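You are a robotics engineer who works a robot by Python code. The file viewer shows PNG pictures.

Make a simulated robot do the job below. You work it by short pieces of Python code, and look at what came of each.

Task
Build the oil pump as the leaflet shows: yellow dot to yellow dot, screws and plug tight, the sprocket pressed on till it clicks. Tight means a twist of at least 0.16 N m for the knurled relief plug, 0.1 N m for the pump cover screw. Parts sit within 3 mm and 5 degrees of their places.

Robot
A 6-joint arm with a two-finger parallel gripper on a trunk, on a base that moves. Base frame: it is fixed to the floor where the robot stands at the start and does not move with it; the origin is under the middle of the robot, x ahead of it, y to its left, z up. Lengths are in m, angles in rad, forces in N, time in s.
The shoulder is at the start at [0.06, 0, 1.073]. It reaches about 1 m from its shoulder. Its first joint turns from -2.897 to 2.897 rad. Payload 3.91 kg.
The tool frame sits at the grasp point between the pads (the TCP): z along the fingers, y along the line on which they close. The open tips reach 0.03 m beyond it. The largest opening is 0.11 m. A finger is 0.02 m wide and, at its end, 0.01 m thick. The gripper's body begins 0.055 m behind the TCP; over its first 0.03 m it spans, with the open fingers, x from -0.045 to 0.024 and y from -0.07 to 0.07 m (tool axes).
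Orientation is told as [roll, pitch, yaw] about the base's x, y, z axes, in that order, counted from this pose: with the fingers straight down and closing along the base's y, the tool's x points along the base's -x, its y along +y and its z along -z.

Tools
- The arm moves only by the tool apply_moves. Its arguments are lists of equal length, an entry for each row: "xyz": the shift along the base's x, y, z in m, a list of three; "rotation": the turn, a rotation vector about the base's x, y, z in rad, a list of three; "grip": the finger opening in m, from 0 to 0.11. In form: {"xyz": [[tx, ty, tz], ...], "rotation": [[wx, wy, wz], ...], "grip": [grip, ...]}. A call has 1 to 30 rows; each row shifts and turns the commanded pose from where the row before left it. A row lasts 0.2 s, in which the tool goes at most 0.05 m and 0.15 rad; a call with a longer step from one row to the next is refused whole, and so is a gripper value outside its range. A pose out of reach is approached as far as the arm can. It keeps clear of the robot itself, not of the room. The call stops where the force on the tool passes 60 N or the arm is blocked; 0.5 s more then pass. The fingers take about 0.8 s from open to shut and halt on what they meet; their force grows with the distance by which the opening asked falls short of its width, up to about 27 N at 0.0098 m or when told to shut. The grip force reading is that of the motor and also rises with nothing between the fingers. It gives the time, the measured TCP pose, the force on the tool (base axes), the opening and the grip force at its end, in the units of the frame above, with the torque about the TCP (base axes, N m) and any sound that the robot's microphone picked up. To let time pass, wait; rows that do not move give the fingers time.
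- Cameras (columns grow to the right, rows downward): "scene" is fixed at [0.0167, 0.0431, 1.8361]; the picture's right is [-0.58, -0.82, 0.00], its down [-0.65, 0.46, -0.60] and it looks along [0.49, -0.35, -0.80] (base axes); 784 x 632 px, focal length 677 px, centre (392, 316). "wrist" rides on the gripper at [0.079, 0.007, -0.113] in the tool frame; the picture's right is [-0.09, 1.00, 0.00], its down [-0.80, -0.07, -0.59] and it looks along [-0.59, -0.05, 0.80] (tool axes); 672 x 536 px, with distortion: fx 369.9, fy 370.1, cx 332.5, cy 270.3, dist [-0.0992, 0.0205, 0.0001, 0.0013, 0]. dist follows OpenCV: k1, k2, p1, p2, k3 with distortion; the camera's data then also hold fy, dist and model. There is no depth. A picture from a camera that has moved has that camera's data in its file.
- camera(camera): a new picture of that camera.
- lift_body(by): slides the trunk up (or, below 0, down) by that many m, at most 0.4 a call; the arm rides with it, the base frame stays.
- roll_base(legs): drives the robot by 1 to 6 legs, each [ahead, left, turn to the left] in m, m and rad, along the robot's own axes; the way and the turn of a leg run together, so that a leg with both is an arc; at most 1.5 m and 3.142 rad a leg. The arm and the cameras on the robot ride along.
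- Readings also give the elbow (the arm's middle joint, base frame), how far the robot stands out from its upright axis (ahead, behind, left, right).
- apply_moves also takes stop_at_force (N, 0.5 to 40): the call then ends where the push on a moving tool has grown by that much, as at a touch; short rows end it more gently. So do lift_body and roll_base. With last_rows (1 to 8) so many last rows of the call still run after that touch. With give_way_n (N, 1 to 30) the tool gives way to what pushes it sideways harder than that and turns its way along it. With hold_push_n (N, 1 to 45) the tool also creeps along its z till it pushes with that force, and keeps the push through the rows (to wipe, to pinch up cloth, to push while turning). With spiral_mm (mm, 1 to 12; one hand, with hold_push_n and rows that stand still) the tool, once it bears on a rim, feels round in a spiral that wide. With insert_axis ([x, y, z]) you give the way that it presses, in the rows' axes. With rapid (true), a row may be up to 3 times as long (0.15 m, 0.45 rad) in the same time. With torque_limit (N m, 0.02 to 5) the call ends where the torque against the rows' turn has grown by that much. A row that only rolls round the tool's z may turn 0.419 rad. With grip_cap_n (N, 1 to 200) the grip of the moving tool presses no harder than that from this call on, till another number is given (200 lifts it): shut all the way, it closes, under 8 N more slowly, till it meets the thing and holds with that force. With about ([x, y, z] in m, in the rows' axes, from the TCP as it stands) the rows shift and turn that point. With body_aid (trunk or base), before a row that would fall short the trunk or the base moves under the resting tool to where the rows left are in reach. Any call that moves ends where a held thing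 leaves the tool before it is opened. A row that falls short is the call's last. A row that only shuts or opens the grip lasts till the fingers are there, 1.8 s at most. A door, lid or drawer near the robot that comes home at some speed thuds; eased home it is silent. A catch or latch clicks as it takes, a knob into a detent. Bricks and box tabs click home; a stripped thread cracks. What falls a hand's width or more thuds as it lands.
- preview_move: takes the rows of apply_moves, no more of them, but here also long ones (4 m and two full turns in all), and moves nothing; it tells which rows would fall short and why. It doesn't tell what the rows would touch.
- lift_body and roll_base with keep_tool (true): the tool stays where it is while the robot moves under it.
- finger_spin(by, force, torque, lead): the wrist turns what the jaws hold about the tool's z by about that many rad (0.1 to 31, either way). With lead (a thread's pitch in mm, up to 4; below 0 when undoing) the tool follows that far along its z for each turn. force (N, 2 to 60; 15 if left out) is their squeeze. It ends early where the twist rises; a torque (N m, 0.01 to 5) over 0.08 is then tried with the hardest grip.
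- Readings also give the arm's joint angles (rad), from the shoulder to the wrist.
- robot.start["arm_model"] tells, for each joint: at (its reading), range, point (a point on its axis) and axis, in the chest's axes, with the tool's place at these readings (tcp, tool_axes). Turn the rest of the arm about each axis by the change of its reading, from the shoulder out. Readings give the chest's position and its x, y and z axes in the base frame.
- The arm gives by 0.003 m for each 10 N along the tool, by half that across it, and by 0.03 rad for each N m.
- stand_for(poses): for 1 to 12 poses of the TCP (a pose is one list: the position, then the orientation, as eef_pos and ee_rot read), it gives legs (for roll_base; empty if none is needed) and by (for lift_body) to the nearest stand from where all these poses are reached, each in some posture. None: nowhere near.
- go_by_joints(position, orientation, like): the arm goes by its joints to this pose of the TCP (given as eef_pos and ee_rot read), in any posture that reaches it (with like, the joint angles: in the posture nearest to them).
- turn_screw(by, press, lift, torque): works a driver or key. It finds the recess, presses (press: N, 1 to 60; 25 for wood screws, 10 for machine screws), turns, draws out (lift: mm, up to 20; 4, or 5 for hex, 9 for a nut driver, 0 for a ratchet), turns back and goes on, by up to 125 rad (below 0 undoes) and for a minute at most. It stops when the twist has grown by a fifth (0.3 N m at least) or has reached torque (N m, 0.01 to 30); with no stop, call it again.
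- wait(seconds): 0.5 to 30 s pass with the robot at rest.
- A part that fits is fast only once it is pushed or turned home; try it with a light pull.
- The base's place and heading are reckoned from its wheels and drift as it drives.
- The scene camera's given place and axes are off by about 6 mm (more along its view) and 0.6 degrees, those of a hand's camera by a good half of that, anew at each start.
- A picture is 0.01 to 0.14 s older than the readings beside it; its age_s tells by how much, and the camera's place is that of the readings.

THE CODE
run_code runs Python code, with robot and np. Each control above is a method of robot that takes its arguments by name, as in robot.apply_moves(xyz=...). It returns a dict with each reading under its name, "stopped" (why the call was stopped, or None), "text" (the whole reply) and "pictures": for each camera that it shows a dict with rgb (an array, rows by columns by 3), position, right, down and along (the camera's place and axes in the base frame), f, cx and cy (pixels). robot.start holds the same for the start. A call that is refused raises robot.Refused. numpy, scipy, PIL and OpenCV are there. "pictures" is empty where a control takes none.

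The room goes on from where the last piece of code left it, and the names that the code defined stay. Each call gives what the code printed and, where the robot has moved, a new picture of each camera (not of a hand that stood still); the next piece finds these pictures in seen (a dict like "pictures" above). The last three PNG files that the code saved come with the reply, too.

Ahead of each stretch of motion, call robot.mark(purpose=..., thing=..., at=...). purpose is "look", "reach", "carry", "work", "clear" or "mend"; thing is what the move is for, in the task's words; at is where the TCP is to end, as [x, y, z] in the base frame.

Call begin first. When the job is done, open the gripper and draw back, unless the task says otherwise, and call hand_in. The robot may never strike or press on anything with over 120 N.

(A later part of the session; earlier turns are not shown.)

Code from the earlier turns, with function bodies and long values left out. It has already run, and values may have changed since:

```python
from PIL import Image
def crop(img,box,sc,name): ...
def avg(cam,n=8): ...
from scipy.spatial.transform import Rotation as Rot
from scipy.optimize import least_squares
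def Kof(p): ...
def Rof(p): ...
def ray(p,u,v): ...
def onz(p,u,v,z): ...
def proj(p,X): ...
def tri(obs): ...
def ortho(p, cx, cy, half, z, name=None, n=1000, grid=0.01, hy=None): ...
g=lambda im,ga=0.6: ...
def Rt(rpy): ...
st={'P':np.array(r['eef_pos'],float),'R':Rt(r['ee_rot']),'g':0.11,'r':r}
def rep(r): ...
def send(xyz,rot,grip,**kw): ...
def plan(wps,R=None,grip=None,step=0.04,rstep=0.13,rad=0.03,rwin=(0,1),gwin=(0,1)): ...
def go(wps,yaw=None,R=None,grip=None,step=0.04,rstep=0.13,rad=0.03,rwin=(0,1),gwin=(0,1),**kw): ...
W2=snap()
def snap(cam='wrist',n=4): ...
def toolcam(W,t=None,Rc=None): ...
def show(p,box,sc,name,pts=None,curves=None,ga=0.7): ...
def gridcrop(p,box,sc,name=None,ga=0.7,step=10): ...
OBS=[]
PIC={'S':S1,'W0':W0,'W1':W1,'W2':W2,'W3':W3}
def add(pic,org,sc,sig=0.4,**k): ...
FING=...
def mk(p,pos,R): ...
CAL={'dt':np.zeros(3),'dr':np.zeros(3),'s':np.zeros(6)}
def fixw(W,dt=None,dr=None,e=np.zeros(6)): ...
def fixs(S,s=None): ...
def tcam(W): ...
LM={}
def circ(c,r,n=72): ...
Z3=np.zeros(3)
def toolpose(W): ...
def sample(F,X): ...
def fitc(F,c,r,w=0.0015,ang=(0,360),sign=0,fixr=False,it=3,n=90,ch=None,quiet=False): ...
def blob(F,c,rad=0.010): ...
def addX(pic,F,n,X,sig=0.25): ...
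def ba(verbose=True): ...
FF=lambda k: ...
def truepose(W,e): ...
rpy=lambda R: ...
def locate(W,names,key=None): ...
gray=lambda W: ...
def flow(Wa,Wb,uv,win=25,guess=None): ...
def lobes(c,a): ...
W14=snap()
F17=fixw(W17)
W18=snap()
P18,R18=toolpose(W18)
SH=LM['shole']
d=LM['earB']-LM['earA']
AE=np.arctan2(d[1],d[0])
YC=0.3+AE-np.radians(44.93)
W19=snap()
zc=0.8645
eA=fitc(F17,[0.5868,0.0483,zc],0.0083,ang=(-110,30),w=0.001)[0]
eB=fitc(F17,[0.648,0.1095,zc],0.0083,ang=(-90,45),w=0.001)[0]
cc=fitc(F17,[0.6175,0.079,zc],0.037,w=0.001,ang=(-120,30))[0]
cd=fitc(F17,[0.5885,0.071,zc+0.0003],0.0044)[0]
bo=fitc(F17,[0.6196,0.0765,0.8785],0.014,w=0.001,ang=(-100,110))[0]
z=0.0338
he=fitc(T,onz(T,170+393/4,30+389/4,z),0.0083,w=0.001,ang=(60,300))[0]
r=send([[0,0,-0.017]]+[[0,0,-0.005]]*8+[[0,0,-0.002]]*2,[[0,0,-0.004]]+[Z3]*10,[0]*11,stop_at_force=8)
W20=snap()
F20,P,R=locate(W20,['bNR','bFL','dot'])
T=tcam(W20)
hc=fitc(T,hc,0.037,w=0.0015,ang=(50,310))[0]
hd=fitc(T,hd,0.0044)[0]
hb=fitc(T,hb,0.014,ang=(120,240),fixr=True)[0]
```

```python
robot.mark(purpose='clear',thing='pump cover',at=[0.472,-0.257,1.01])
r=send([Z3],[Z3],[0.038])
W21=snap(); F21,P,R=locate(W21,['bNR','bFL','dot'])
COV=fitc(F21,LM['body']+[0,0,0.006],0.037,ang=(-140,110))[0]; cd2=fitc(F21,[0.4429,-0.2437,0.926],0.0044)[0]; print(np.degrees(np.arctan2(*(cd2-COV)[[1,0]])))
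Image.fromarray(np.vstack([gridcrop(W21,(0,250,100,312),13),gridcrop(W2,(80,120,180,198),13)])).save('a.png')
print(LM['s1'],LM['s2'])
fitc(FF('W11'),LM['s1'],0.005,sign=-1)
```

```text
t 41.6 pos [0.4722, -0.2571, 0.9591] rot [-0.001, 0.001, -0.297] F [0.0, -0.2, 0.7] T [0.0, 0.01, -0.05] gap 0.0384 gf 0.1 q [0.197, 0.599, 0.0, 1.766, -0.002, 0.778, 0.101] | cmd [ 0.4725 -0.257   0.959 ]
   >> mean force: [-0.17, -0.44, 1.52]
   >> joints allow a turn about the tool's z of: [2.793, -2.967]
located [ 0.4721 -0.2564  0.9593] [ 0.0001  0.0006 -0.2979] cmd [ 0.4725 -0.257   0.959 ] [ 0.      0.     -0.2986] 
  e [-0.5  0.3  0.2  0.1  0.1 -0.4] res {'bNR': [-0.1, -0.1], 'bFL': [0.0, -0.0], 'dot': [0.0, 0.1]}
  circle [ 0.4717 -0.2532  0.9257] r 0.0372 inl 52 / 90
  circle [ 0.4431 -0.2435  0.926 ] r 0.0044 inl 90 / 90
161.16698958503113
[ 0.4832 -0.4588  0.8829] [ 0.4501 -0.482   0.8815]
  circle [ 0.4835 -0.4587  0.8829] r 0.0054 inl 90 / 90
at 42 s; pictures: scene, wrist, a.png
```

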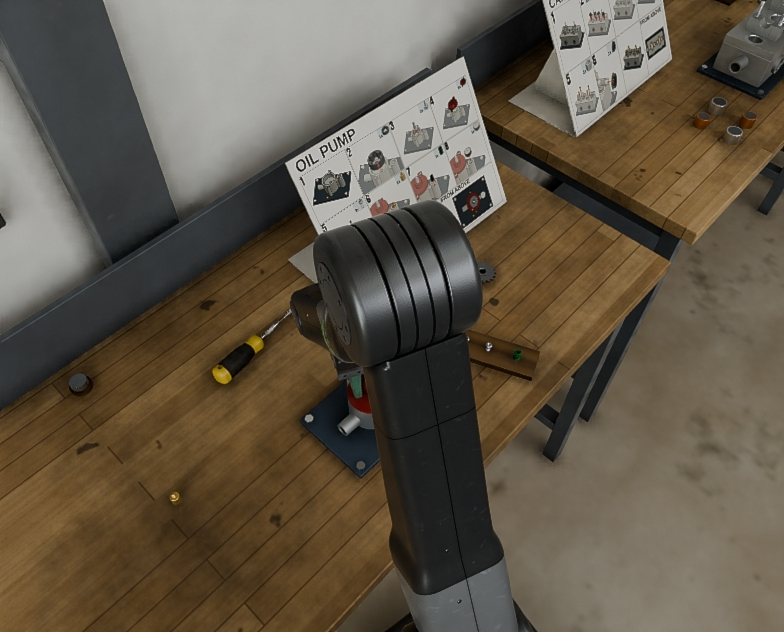

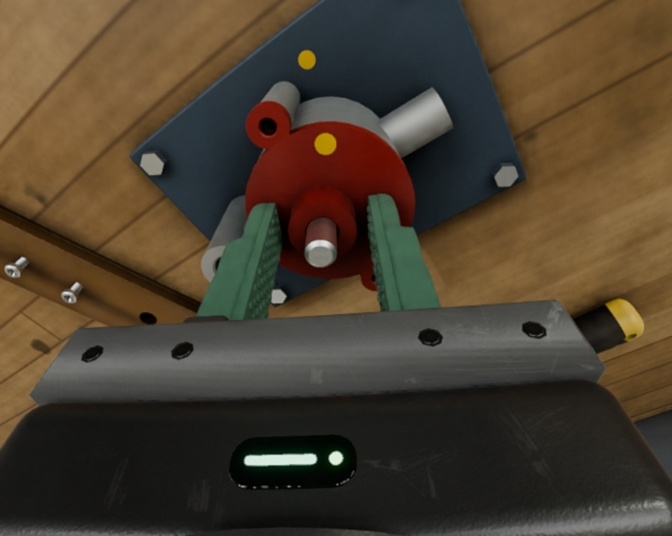

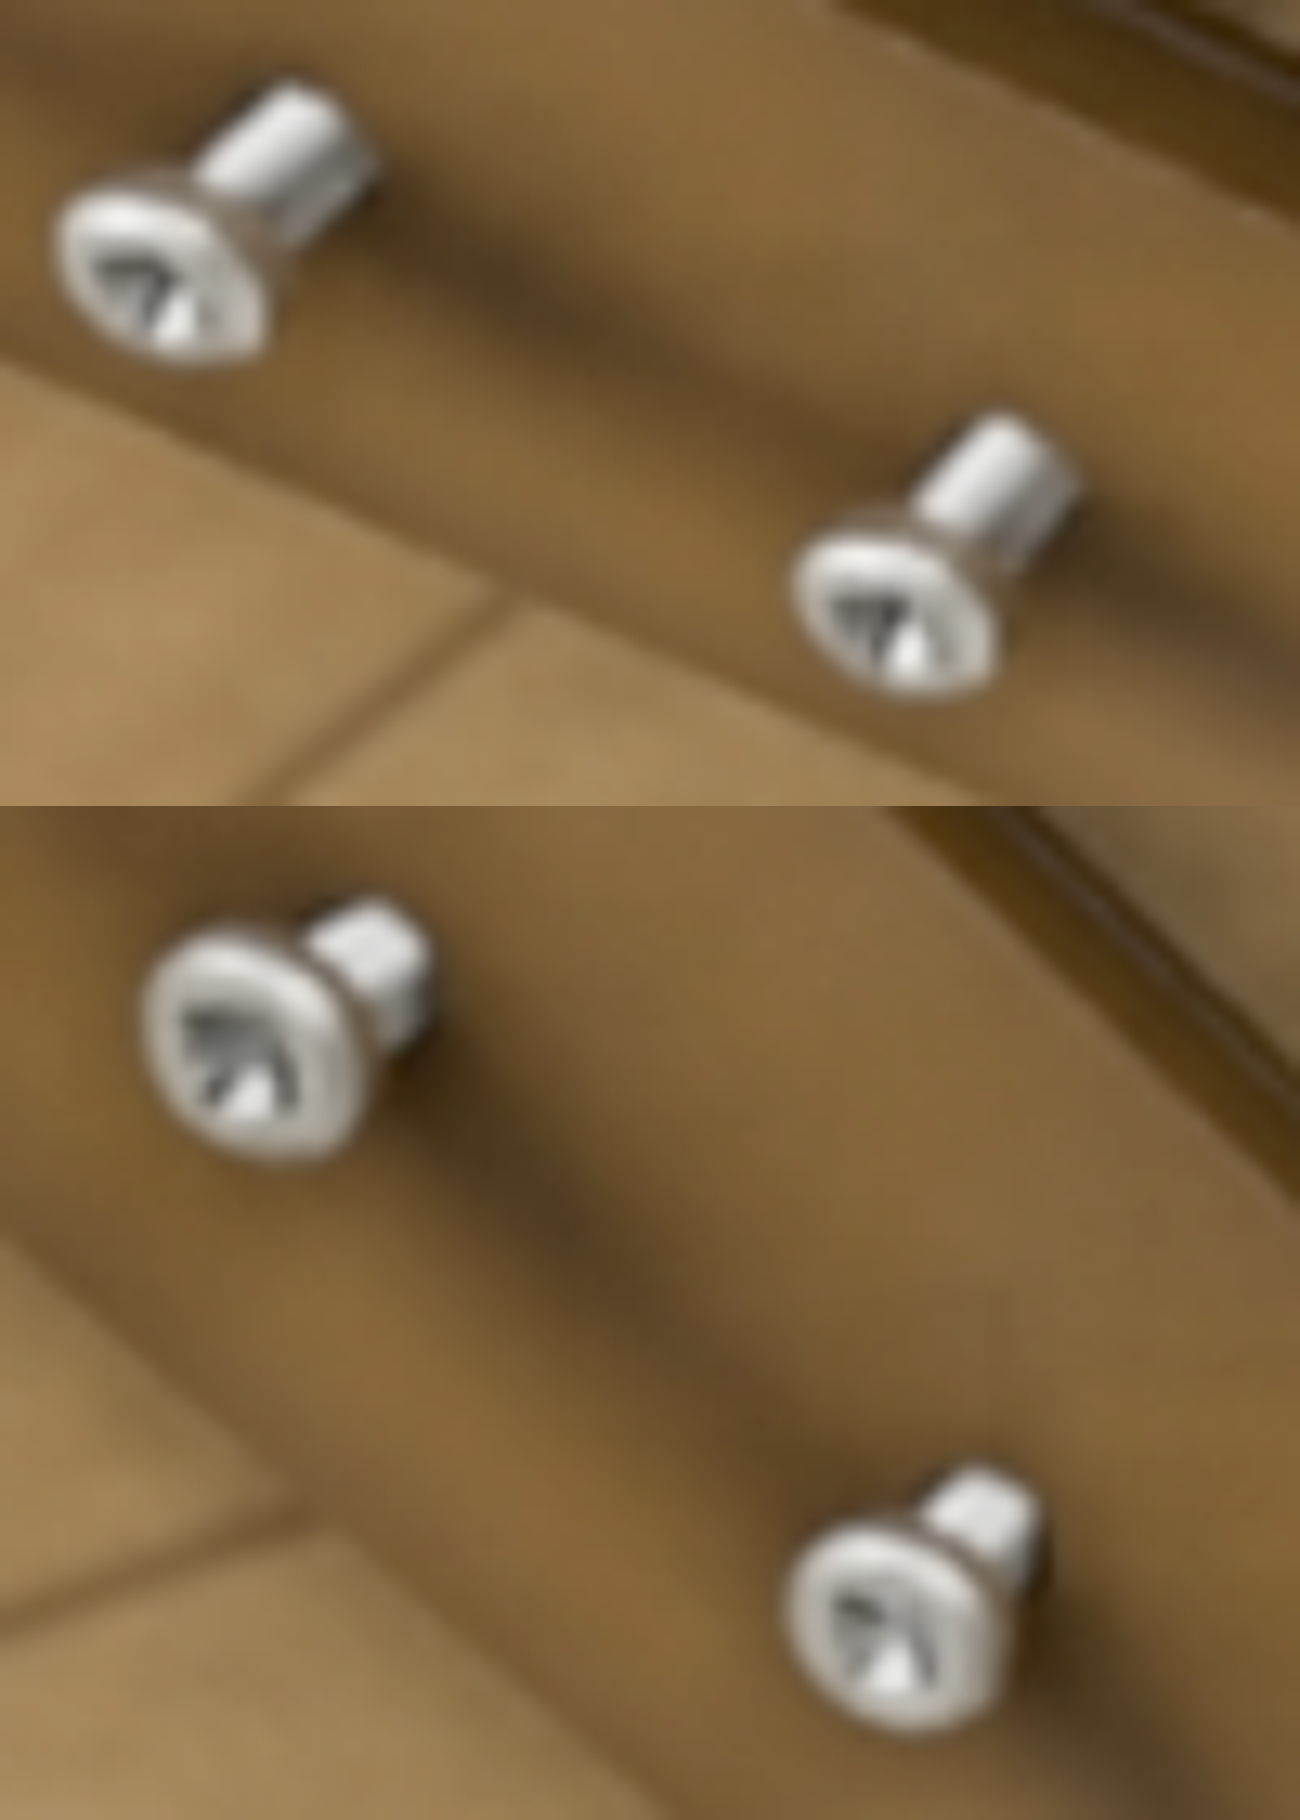

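```python
FING+=[((0.01,-0.00565),220+475/5.5,120+443/5.5),((0.01,0.00565),220+645/5.5,120+427/5.5),((0.01,-0.02035),220+292/5.5,120+457/5.5),((0.01,0.02035),220+831/5.5,120+416/5.5),
       ((0.01,-0.0148),230+330/6,90+671/6),((0.01,0.0148),230+771/6,90+635/6),((0.01,-0.01355),170+472/4,30+686/4),((0.01,0.01355),170+743/4,30+665/4)]
T=tcam(W19); yy=np.array([[f[0][1],np.sign(f[0][1]),1,onz(T,f[1],f[2],0.03)[1]] for f in FING])
co=np.linalg.lstsq(yy[:,:3],yy[:,3],rcond=None)[0]; print(co,(yy[:,:3]@co-yy[:,3])*1e3)
off=co[1]/co[0]
FING[:]=[((f[0][0],f[0][1]+np.sign(f[0][1])*off),f[1],f[2]) for f in FING]
locate(W21,['bNR','bFL','dot'],'W21'); locate(W14,['bNR','bFL','dot','earA','relief','body'],'W14')
OBS[:]=[o for o in OBS if not(o[1] in('s1','s2') and o[0] in ('W2','W6','S'))]
add('W21',(0,250),13,0.4,s2=(155,292),s1=(890,628)); add('W2',(80,120),13,0.4,s2=(243,1057-806),s1=(890,1635-806))
ba()
```

```text
[0.9824 0.0009 0.0001] [ 0.1273  0.1901  0.0049  0.1325 -0.0153  0.0618  0.0455  0.1161 -0.0567 -0.1907 -0.2943  0.1326  0.024  -0.0825 -0.0369 -0.1584]
located [ 0.4721 -0.2564  0.9593] [ 0.0001  0.0006 -0.2979] cmd [ 0.4725 -0.257   0.959 ] [ 0.      0.     -0.2986] 
  e [-0.5  0.3  0.2  0.1  0.1 -0.4] res {'bNR': [-0.1, -0.1], 'bFL': [0.0, -0.0], 'dot': [0.0, 0.1]}
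located [ 0.4734 -0.257   0.9805] [ 0.0042 -0.0016 -0.3523] cmd [ 0.4725 -0.257   0.959 ] [ 0.      0.     -0.2986] 
  e [-0.1  0.1 -0.1  0.1  0.   0.5] res {'bNR': [0.0, 0.0], 'bFL': [-0.0, -0.1], 'dot': [0.1, 0.0], 'earA': [-0.0, -0.0], 'relief': [0.0, 0.0], 'body': [-0.0, 0.0]}
cost 24.6252332145124 scene [ 0.0056 -0.0038 -0.001  -0.0056  0.008  -0.0067] 
dt [-0.0008  0.0037 -0.0016] [0.0003 0.0003 0.0007] dr [ 0.0016 -0.0012 -0.004 ] [0.0018 0.0021 0.0015] tip [ 0.0001 -0.029 ]
T1 [ 0.489  -0.5448  0.8608] [0.0006 0.001  0.0014]
bFL [ 0.5117 -0.1612  0.8752] [0.0005 0.0004 0.0009]
bFR [ 0.5433 -0.3242  0.8752] [0.0005 0.0004 0.0009]
bNL [ 0.3979 -0.1831  0.8752] [0.0004 0.0004 0.0009]
bNR [ 0.4292 -0.3462  0.8752] [0.0003 0.0004 0.0009]
bc [ 0.5365 -0.3884  0.874 ] [0.0012 0.001  0.002 ]
body [ 0.4706 -0.2535  0.9221] [0.0004 0.0003 0.0009]
cdot [0.5878 0.07   0.8674] [0.0011 0.0011 0.0016]
chole [0.6188 0.0755 0.8813] [0.0012 0.0011 0.0016]
dot [ 0.4157 -0.2438  0.8703] [0.0003 0.0003 0.001 ]
earA [ 0.4278 -0.2618  0.922 ] [0.0003 0.0003 0.0009]
earB [ 0.5133 -0.2453  0.9221] [0.0005 0.0003 0.0009]
iface [ 0.5264 -0.4272  0.8951] [0.0024 0.0029 0.0044]
itop [ 0.5283 -0.4285  0.931 ] [0.0006 0.0005 0.001 ]
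knot1 [ 0.7317 -0.302   0.8608] [0.0009 0.0009 0.0014]
knot2 [ 0.8348 -0.2541  0.8608] [0.0012 0.0009 0.0014]
knot3 [ 0.5268 -0.5649  0.8608] [0.0008 0.0011 0.0014]
leafc [ 0.8327 -0.3092  0.8615] [0.0015 0.0013 0.0021]
outer [ 0.7964 -0.1652  0.8765] [0.0013 0.0007 0.0025]
plug [0.7822 0.1114 0.8856] [0.0021 0.0013 0.0023]
relief [ 0.482  -0.3125  0.9262] [0.0003 0.0003 0.0009]
s1 [ 0.4819 -0.4586  0.8865] [0.0005 0.0006 0.0011]
s2 [ 0.4487 -0.4808  0.8863] [0.0005 0.0011 0.0014]
shole [ 0.4713 -0.257   0.902 ] [0.0004 0.0003 0.001 ]
spring [ 0.4068 -0.5091  0.8911] [0.0006 0.001  0.0014]
sprk [ 0.5894 -0.5879  0.8723] [0.0022 0.0025 0.0029]
{'S': {}, 'W0': {'cdot': [0.0, -0.5], 'plug': [-0.4, 1.0]}, 'W2': {}, 'W3': {}, 'W6': {'cdot': [0.1, 0.6], 'bc': [-0.0, -0.6]}, 'W7': {}, 'W10': {}, 'W11': {}, 'W13': {}, 'W12': {'sprk': [-0.5, 0.4]}, 'W19': {}, 'W21': {}, 'W14': {}, 'f': [[0.4, 0.0], [0.4, 0.0], [0.0, -0.2], [0.2, 0.7], [-0.1, -0.5], [0.0, -0.5], [0.2, -0.6], [0.3, -0.2], [-0.1, -0.2], [-0.4, 0.3], [-0.6, 0.0], [0.3, -0.3], [0.1, 0.2], [-0.2, 0.5], [0.0, 0.3], [-0.3, 0.3]]}
{'W0': [-1.3, -2.0, 0.2, 0.1, -1.1, -3.5], 'W1': [-0.0, -0.0, -0.0, -0.0, -0.0, 0.0], 'W2': [0.0, -0.5, 0.3, -0.3, 0.5, -0.4], 'W3': [0.2, 0.0, 0.1, -0.1, -0.1, 0.2], 'W6': [-0.2, 0.0, 0.2, -0.3, 0.1, 0.2], 'W7': [0.2, -0.3, -0.7, 0.1, -0.4, 0.4], 'W10': [1.0, 0.4, -0.4, 0.6, 0.2, -0.7], 'W11': [-0.1, 0.5, -0.2, -0.5, -0.4, 0.5], 'W13': [-0.1, 0.2, 0.1, -0.2, 0.5, 0.6], 'W12': [-0.1, 0.4, 0.5, -0.4, -0.6, 0.7], 'W19': [-0.1, 0.1, 0.1, 0.4, -0.1, -0.2], 'W21': [-0.5, -0.2, 0.1, 0.2, 0.3, -0.7], 'W14': [-0.1, -0.3, -0.1, -0.3, 0.1, 0.4]}
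at 42 s; pictures: none, as the robot has not moved
```

```python
X=LM['s1']
robot.mark(purpose='reach',thing='pump cover screw',at=[X[0],X[1],0.912])
P=st['P']
r=go([[P[0],P[1],1.015],[X[0],X[1],0.985],[X[0],X[1],0.916]],yaw=1.2,grip=0.024,step=0.04,rstep=0.148,rad=0.025,rwin=(0.1,0.97),gwin=(0.25,0.7))
W22=snap(); P,R=toolpose(W22); print(P,rpy(R))
F22=fixw(W22); c=fitc(F22,X-[0,0,0.001],0.0054,sign=-1,w=0.002,ch=(0,0,1))[0]; print('in tool',R.T@(c-P))
show(F22,(260,150,390,270),9,'a.png',curves=[circ(c,0.0054,36)])
```

```text
t 44.8 pos [0.4804, -0.4593, 0.9142] rot [0.0, 0.002, 1.207] F [-0.5, 0.3, 0.4] T [-0.05, 0.02, 0.01] gap 0.0244 gf 0.1 q [0.583, 0.848, 0.0, 1.438, 0.0, 0.852, -1.789] | cmd [ 0.4819 -0.4586  0.916 ]
   >> joints allow a turn about the tool's z of: [4.712, -1.222]
[ 0.4809 -0.4586  0.9148] [0.0006 0.0002 1.2064]
  circle [ 0.4822 -0.4596  0.8855] r 0.0053 inl 69 / 90
in tool [ 0.0005 -0.0016  0.0293]
at 45 s; pictures: scene, wrist, a.png
```

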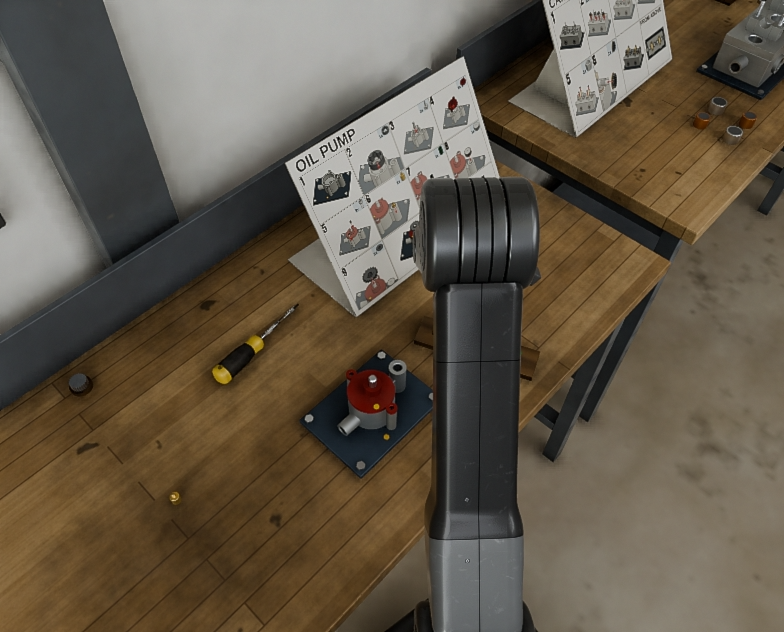

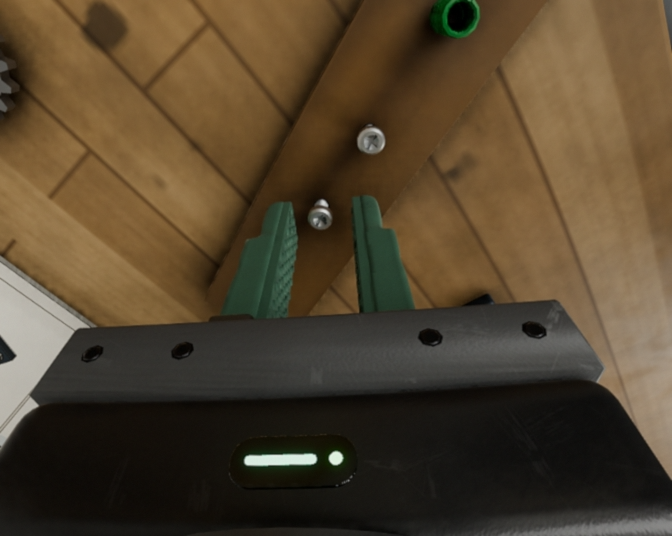

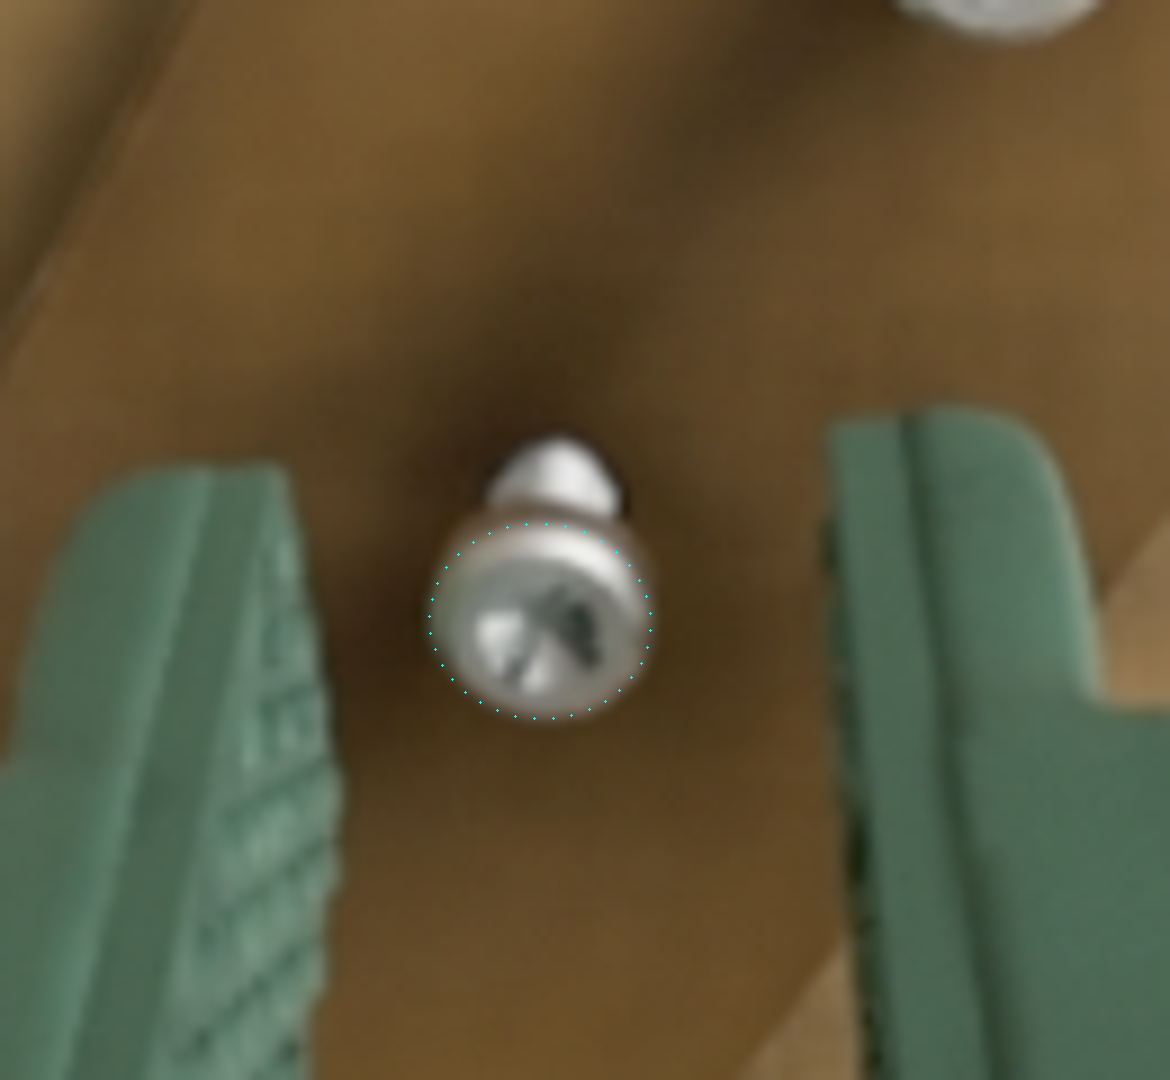

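```python
PIC['W22']=W22
add('W22',(260,150),9,0.3,s1=(539,636)); add('W22',(0,0),1,0.6,s2=(371,141),knot3=(104,24),T1=(208,21),spring=(461.5,15.5))
r=send([[0.0013,-0.001,-0.0035],Z3],[Z3]*2,[0.018,0.0])
W23=snap(); P23,R23=toolpose(W23); print(P23)
assert 0.008<r['finger_gap']<0.012
X=LM['earB']
robot.mark(purpose='carry',thing='pump cover screw',at=[X[0],X[1],0.97])
P=st['P']
r=go([[P[0],P[1],0.97],[0.535,-0.35,1.012],[X[0],X[1],1.012],[X[0],X[1],0.988]],yaw=2.4,step=0.035,rstep=0.148,rad=0.025,rwin=(0.1,0.97))
W24=snap()
Image.fromarray(np.hstack([gridcrop(W,(285,150,365,260),9) for W in (W23,W24)])).save('a.png')
```

```text
t 45.4 pos [0.4812, -0.4596, 0.9119] rot [0.0, 0.002, 1.207] F [-0.5, -0.6, 0.1] T [-0.02, -0.02, 0.0] gap 0.0097 gf 26.6 q [0.586, 0.857, 0.0, 1.433, 0.0, 0.852, -1.792] | cmd [ 0.4832 -0.4596  0.9125]
   >> joints allow a turn about the tool's z of: [4.712, -1.222]
[ 0.4813 -0.4596  0.9123]
t 48.1 pos [0.515, -0.2463, 0.988] rot [0.001, -0.003, 2.406] F [0.3, 0.5, -0.3] T [0.02, 0.02, 0.03] gap 0.0097 gf 27.0 q [0.154, 0.602, 0.0, 1.635, -0.002, 0.906, -2.56] | cmd [ 0.5133 -0.2453  0.988 ]
   >> joints allow a turn about the tool's z of: [5.585, -0.349]
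at 48 s; pictures: scene, wrist, a.png
```

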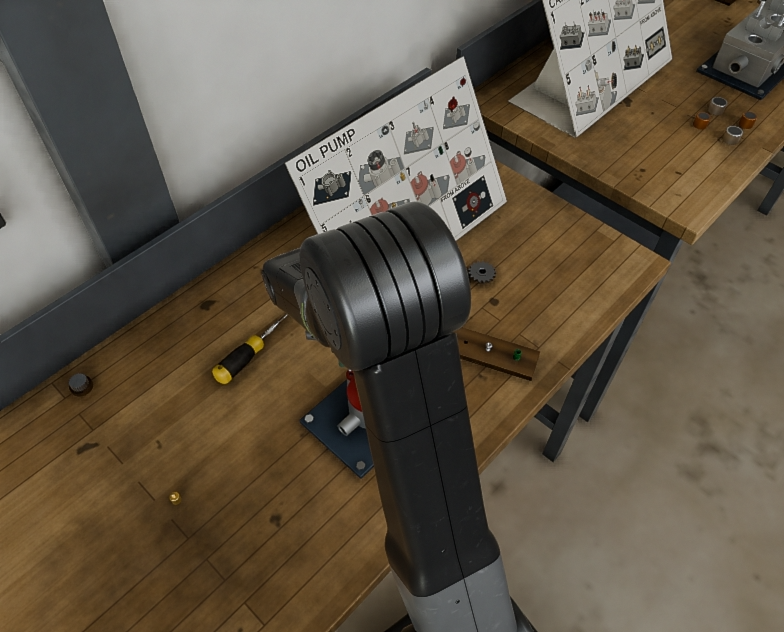

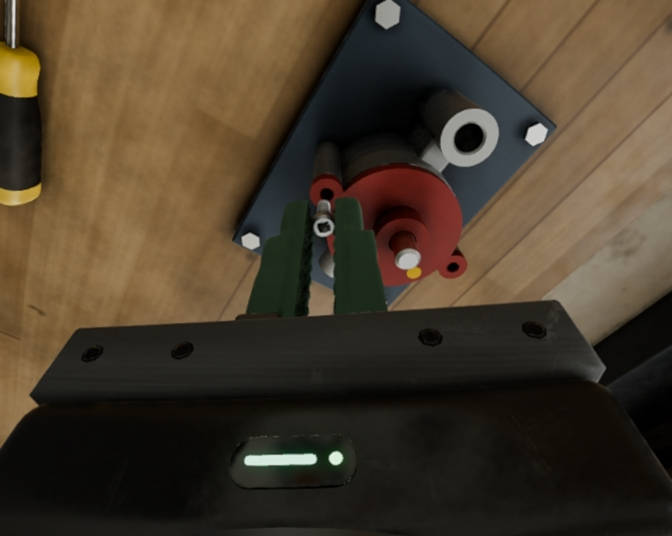

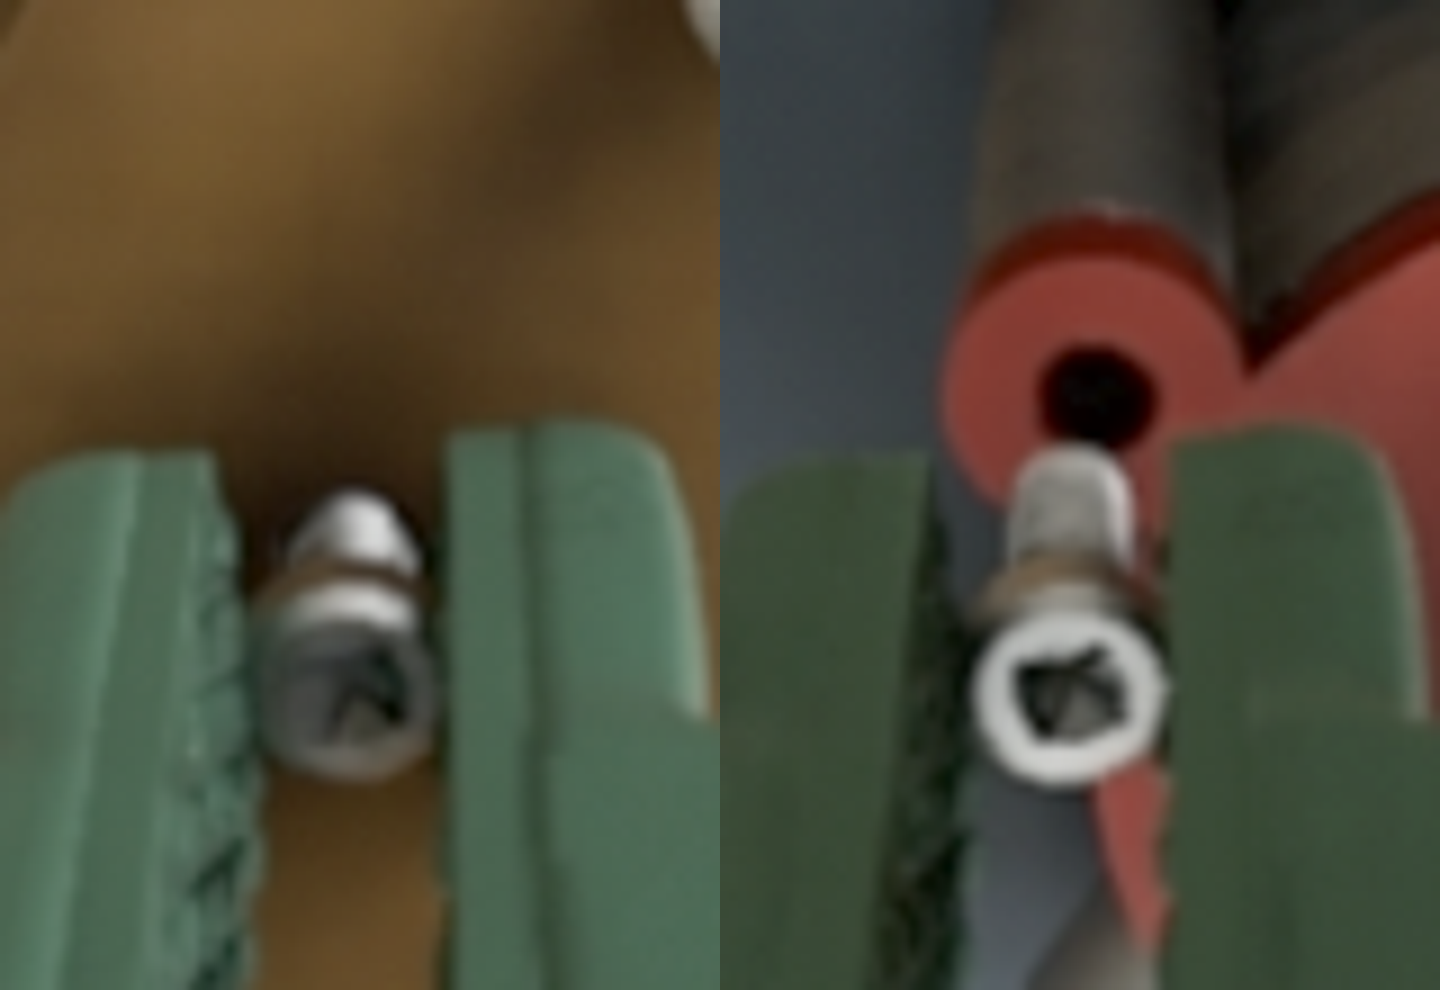

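```python
F24,P,R=locate(W24,['bNR','bFL','bFR','relief'],'W24')
ba(False); F24=FF('W24'); P,R=truepose(W24,CAL['e']['W24']); print(P,rpy(R))
for k in ('earA','earB','s1','s2','body'): print(k,LM[k])
ZC=LM['earB'][2]+0.006
cB=fitc(F24,LM['earB']+[0,0,0.006],0.0085,ang=(-100,90),w=0.001,ch=(1,0,0))[0]
cA=fitc(F24,LM['earA']+[0,0,0.006],0.0085,ang=(90,290),w=0.001,ch=(1,-1,0))[0]
T=tcam(W24); zt=0.0258
hh=onz(T,285+(1068-720)/9,150+694/9,zt); print('head',hh)
for L in (0.016,0.018,0.020,0.022): print(L,onz(T,285+(1075-720)/9,150+443/9,zt+L))
show(F24,(290,140,490,290),6,'a.png',curves=[circ(cB,0.0085,36),circ(cA,0.0085,36),circ(LM['earB']+[0,0,.006],0.0033,18),circ(LM['earA']+[0,0,.006],0.0033,18)])
```

```text
located [ 0.5147 -0.2456  0.9881] [ 0.0038 -0.0025  2.4084] cmd [ 0.5133 -0.2453  0.988 ] [0.  0.  2.4] 
  e [-0.1 -0.4 -0.5 -1.5  1.   1.5] res {'bNR': [0.4, -0.1], 'bFL': [-0.1, -0.2], 'bFR': [-0.1, 0.3], 'relief': [-0.1, -0.0]}
cost 30.75155559594845 scene [ 0.0064 -0.0033 -0.0004 -0.0058  0.0089 -0.007 ] 
dt [-0.0008  0.0035 -0.0017] [0.0003 0.0002 0.0007] dr [ 0.0005 -0.0012 -0.0047] [0.0012 0.0016 0.0014] tip [ 0.0001 -0.0292]
{'S': {}, 'W0': {'cdot': [0.0, -0.5], 'plug': [-0.4, 1.0]}, 'W2': {}, 'W3': {}, 'W6': {'cdot': [0.1, 0.6], 'bc': [-0.1, -0.5]}, 'W7': {}, 'W10': {}, 'W11': {'s1': [0.2, 0.5]}, 'W13': {}, 'W12': {'s1': [0.1, 0.6]}, 'W19': {}, 'W21': {}, 'W14': {}, 'W22': {'T1': [-0.3, 0.8]}, 'W24': {}, 'f': [[0.3, 0.0], [0.4, 0.0], [0.0, -0.2], [0.2, 0.7], [-0.2, -0.5], [-0.0, -0.5], [0.2, -0.6], [0.2, -0.2], [-0.1, -0.2], [-0.4, 0.3], [-0.6, 0.0], [0.4, -0.3], [0.2, 0.2], [-0.1, 0.5], [0.0, 0.3], [-0.3, 0.3]]}
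{'W0': [-1.0, -2.1, 0.1, -0.1, -1.1, -3.6], 'W1': [0.0, -0.0, -0.0, -0.0, -0.0, 0.0], 'W2': [-0.0, -0.5, 0.4, -0.8, 0.4, -1.0], 'W3': [0.5, 0.1, -0.1, 0.1, -0.2, 0.3], 'W6': [-0.2, 0.0, 0.3, -0.4, -0.0, 0.1], 'W7': [0.2, -0.2, -0.7, 0.2, -0.5, 0.3], 'W10': [1.0, 0.5, -0.3, 0.7, 0.1, -0.8], 'W11': [-0.1, 0.3, -0.1, -0.5, -0.3, 0.3], 'W13': [-0.1, 0.2, 0.1, -0.2, 0.7, 0.5], 'W12': [-0.1, 0.2, 0.7, -0.4, -0.5, 0.5], 'W19': [-0.1, 0.1, 0.2, 0.4, 0.0, -0.3], 'W21': [-0.6, -0.2, 0.2, 0.3, 0.2, -0.8], 'W14': [-0.1, -0.3, -0.1, -0.3, 0.2, 0.3], 'W22': [-0.1, 0.7, -0.2, -0.2, -0.4, 1.1], 'W24': [0.0, -0.4, -0.4, -0.8, 0.8, 0.9]}
[ 0.5148 -0.2456  0.9883] [ 0.0031 -0.0027  2.4078]
earA [ 0.4278 -0.2617  0.9221]
earB [ 0.5132 -0.2453  0.9222]
s1 [ 0.4822 -0.4588  0.8861]
s2 [ 0.4488 -0.4813  0.8856]
body [ 0.4706 -0.2535  0.9221]
  circle [ 0.5124 -0.2446  0.9282] r 0.0087 inl 90 / 90
  circle [ 0.4268 -0.2614  0.9281] r 0.0085 inl 78 / 90
head [-0.0016 -0.0001  0.0258]
0.016 [0.004  0.0005 0.0418]
0.018 [0.003  0.0003 0.0438]
0.02 [0.0021 0.0002 0.0458]
0.022 [0.0011 0.0001 0.0478]
at 48 s; pictures: a.png
```

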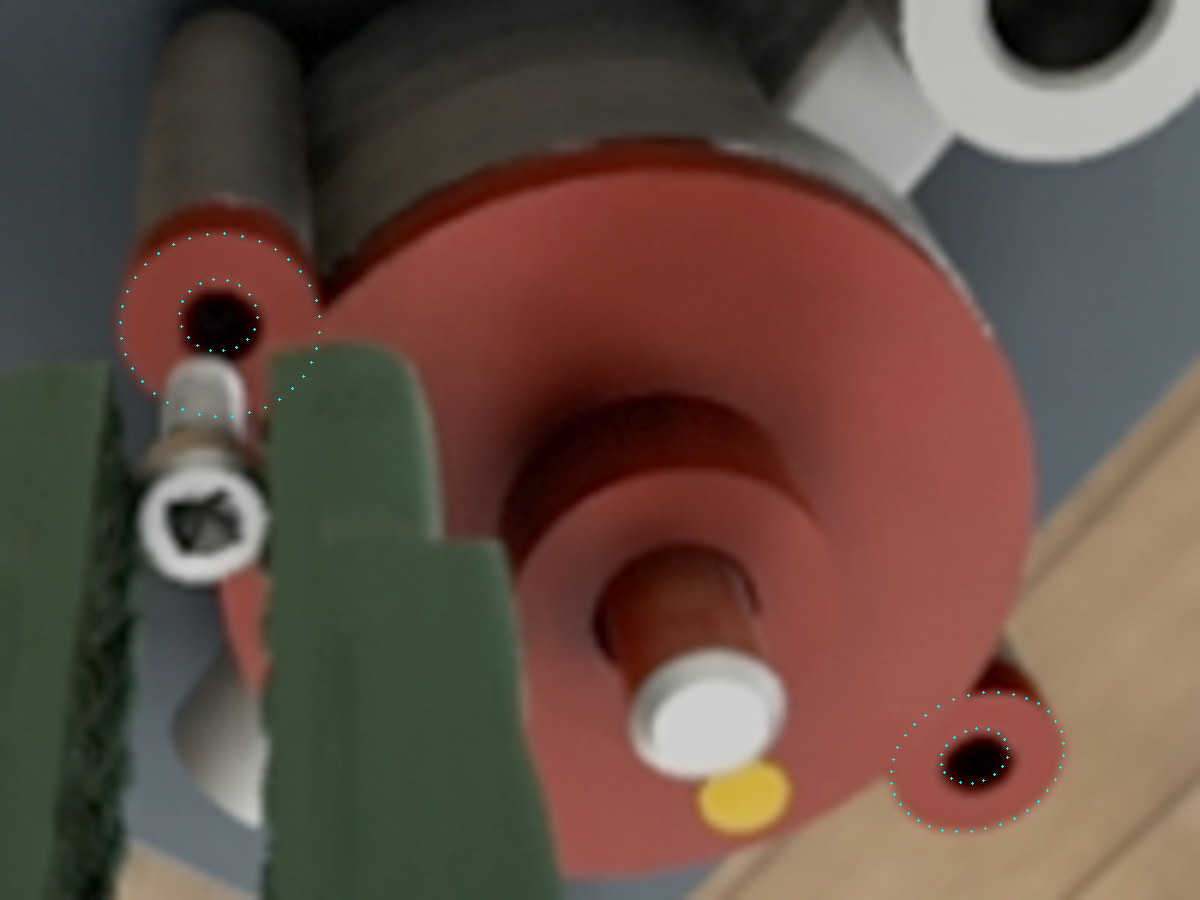

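```python
def relpose(Wa,ea,Wb,uv,zs,win=31):
    Fa=fixw(Wa,e=ea); XX=np.array([onz(Fa,u,v,z) for (u,v),z in zip(uv,zs)])
    q=flow(Wa,Wb,uv,win,guess=proj(fixw(Wb),XX))
    Pa,Ra=truepose(Wa,ea); Pb,Rb=toolpose(Wb); e0=Rot.from_matrix(Ra@Rb.T).as_rotvec()
    f=lambda e:np.r_[(proj(fixw(Wb,e=e),XX)-q).ravel()/0.25,e[:3]/0.002,(e[3:]-e0)/0.002]
    so=least_squares(f,np.zeros(6),x_scale=1e-3,loss='soft_l1'); print('  flow res',np.round(so.fun[:-6]*.25,1)); return so.x
e23=relpose(W22,CAL['e']['W22'],W23,[(371,141),(104,24),(461.5,15.5),(146,90),(88,152),(460,168)],[0.8856,0.8608,0.891,0.8608,0.8608,0.8608])
P23,R23=truepose(W23,e23); print(P23,R23.T@(LM['s1']-P23),LM['bc'])
F23=fixw(W23,e=e23)
print('head',onz(F23,285+347/9,150+692/9,LM['s1'][2]),'shank near edge at board',onz(F23,285+355/9,150+489/9,0.874))
print('before',onz(FF('W22'),260+556/9,150+436/9,0.874))
```

```text
flow res [-0.1  0.1  0.1  0.1  0.  -0.  -0.1 -0.1 -0.1 -0.   0.1 -0. ]
[ 0.4816 -0.4597  0.9116] [-0.0011 -0.0002  0.0255] [ 0.5367 -0.3885  0.8735]
head [ 0.4822 -0.4586  0.8861] shank near edge at board [ 0.4799 -0.4628  0.874 ]
before [ 0.4796 -0.4629  0.874 ]
at 48 s; pictures: none, as the robot has not moved
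```

```python
HS=np.array([-0.0012,0.0,0.0475]); TB=np.array([0.5129,-0.2451,0.9287])
err=TB-(P+R@HS); print(err)
r=go([st['P']+[err[0],err[1],err[2]+0.0015]],step=0.005)
W25=snap(); F25,P,R=locate(W25,['bNR','bFL','bFR','relief'])
err=TB-(P+R@HS); print('err',err)
show(F25,(280,150,370,250),11,'a.png',curves=[circ(TB,0.0033,18)])
```

```text
[-0.0008 -0.0003 -0.0121]
t 49.1 pos [0.5127, -0.2469, 0.9754] rot [0.001, -0.003, 2.405] F [-0.2, -0.3, -0.9] T [0.0, -0.01, 0.02] gap 0.0097 gf 26.9 q [0.157, 0.621, 0.0, 1.648, -0.002, 0.873, -2.562] | cmd [ 0.5125 -0.2456  0.9774]
   >> joints allow a turn about the tool's z of: [5.585, -0.349]
located [ 0.5125 -0.247   0.9757] [ 0.0037 -0.0033  2.4066] cmd [ 0.5125 -0.2456  0.9774] [0.  0.  2.4] 
  e [ 0.5 -0.1 -0.5  0.1  0.8  0.6] res {'bNR': [0.3, -0.1], 'bFL': [-0.3, -0.2], 'bFR': [-0.1, 0.7], 'relief': [0.0, -0.2]}
err [0.0015 0.0011 0.0005]
at 49 s; pictures: scene, wrist, a.png
```

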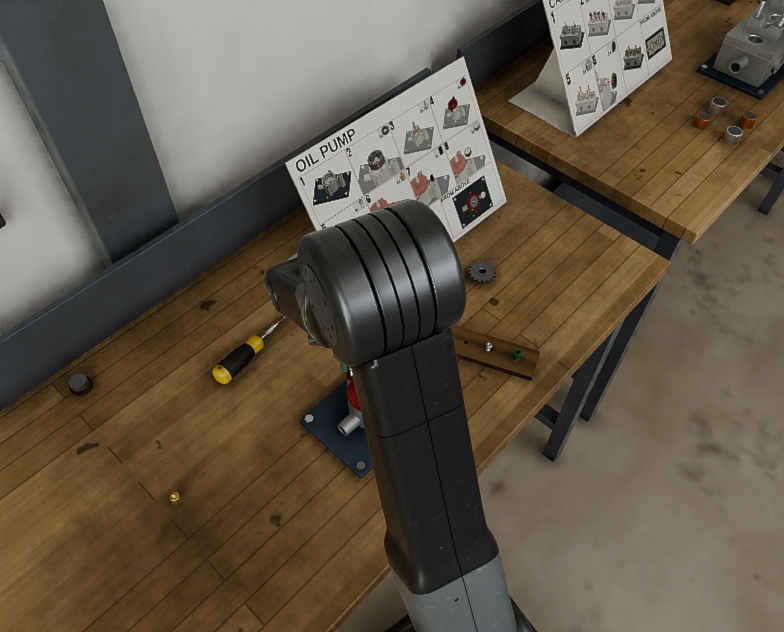

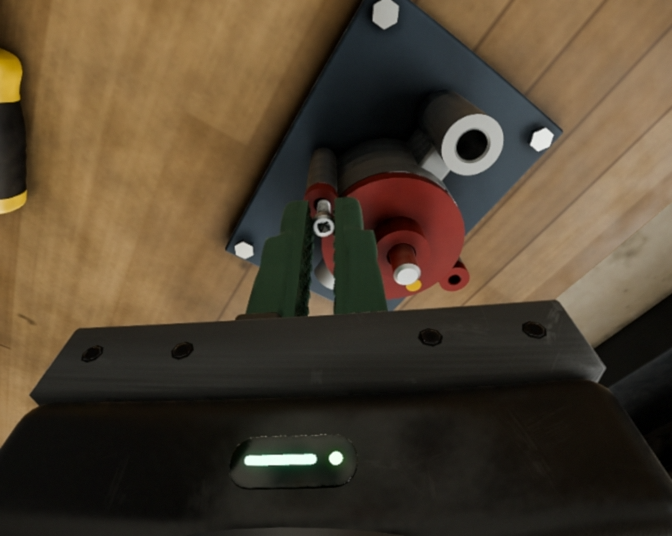

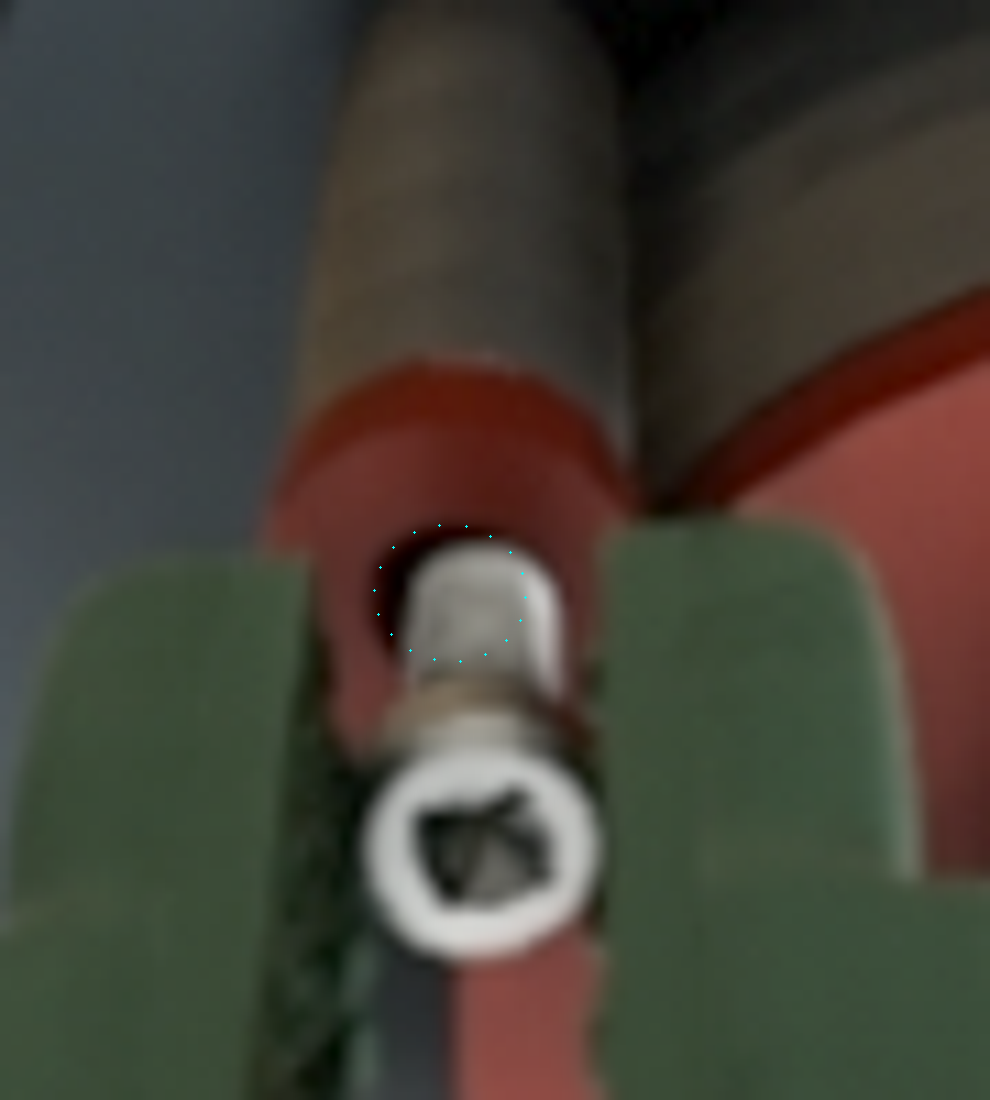

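```python
HS=np.array([-0.0009,0.0,0.046])
err=TB-(P+R@HS); print(err)
r=send([[err[0],err[1],0],Z3],[Z3]*2,[0,0])
W26=snap(); F26,P,R=locate(W26,['bNR','bFL','relief'])
err=TB-(P+R@HS); print('err',err)
ims=[show(F26,(290,160,360,250),10,None,curves=[circ(TB,0.0033,18)])]
if np.linalg.norm(err[:2])<0.0008:
    r=send([[err[0]*.5,err[1]*.5,-0.001]]+[[0,0,-0.002]]*7,[Z3]*8,[0]*8,stop_at_force=3)
    W27=snap(); F27,P,R=locate(W27,['bNR','bFL','relief']); print('err',TB-(P+R@HS))
    ims.append(show(F27,(290,160,360,250),10,None,curves=[circ(TB,0.0033,18)]))
Image.fromarray(np.hstack(ims)).save('a.png')
```

```text
[ 0.0013  0.0013 -0.001 ]
t 49.6 pos [0.5129, -0.2457, 0.9759] rot [0.001, -0.003, 2.406] F [-0.1, 0.4, -0.5] T [-0.02, 0.02, 0.01] gap 0.0097 gf 27.2 q [0.154, 0.621, 0.0, 1.649, -0.002, 0.873, -2.559] | cmd [ 0.5138 -0.2443  0.9774]
   >> joints allow a turn about the tool's z of: [5.585, -0.349]
located [ 0.5128 -0.2454  0.9763] [ 0.0035 -0.002   2.4068] cmd [ 0.5138 -0.2443  0.9774] [0.  0.  2.4] 
  e [ 0.7 -0.2 -0.2 -1.3  0.3 -0.6] res {'bNR': [0.1, 0.0], 'bFL': [-0.0, -0.1], 'relief': [-0.1, 0.0]}
err [ 0.0009 -0.0003 -0.0016]
at 50 s; pictures: scene, wrist, a.png
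```

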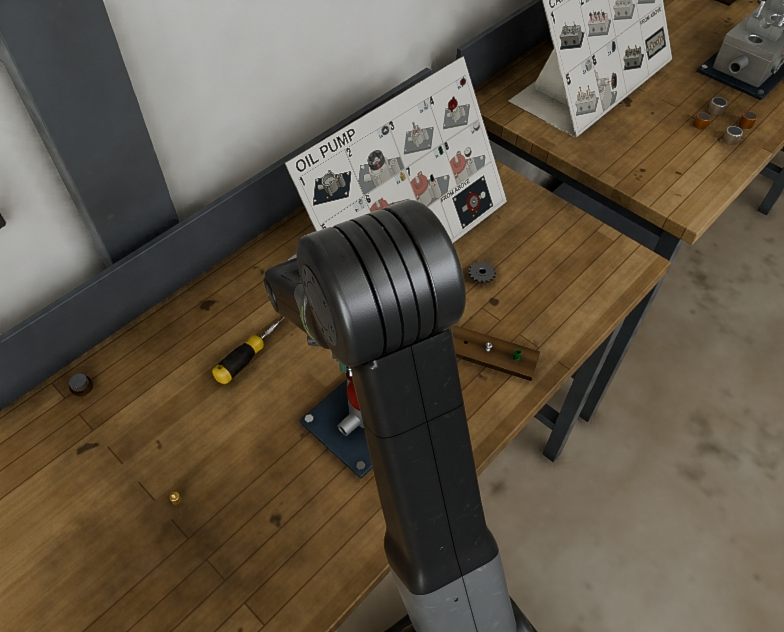

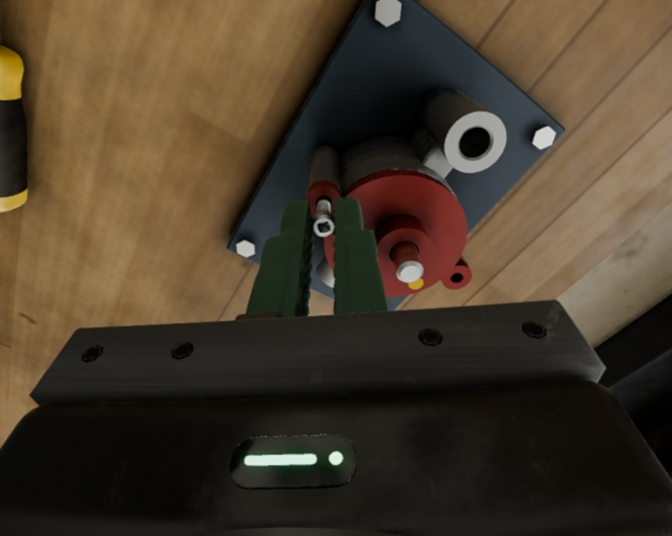

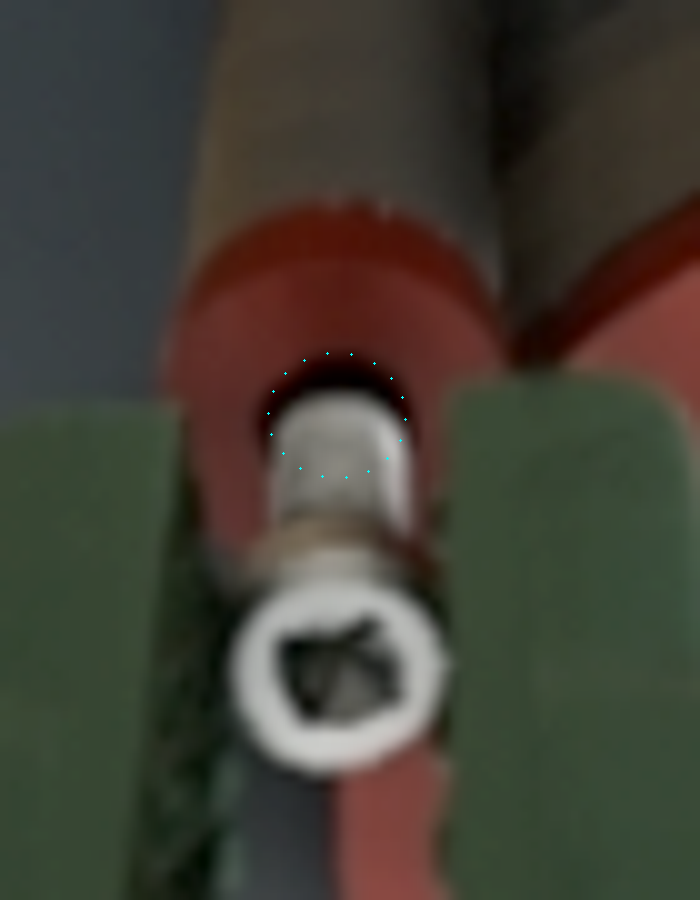

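```python
r=send([[0.0006,-0.0003,-0.0005]]+[[0,0,-0.002]]*7,[Z3]*8,[0]*8,stop_at_force=3)
W27=snap(); F27,P,R=locate(W27,['bNR','bFL','relief']); print('err',TB-(P+R@HS))
show(F27,(290,160,360,250),10,'a.png',curves=[circ(TB,0.0033,18)])
```

```text
t 51.4 pos [0.5126, -0.2448, 0.969] rot [0.001, -0.003, 2.405] F [-0.4, 0.5, 0.8] T [0.03, -0.02, 0.01] gap 0.0097 gf 26.3 q [0.152, 0.634, 0.0, 1.655, -0.002, 0.855, -2.559] | cmd [ 0.5144 -0.2446  0.9629]
   >> joints allow a turn about the tool's z of: [5.585, -0.349]
   >> stopped in row 6: the force on the tool changed by as much as was asked; the commanded pose now lies on the row's line, as far along as the tool got
located [ 0.5131 -0.2444  0.9693] [ 0.0035 -0.0019  2.4065] cmd [ 0.5144 -0.2446  0.9629] [0.  0.  2.4] 
  e [ 0.6 -0.2  0.  -1.4  0.4  0. ] res {'bNR': [0.1, -0.0], 'bFL': [-0.0, -0.1], 'relief': [-0.1, 0.0]}
err [ 0.0007 -0.0012  0.0054]
at 51 s; pictures: scene, wrist, a.png
```

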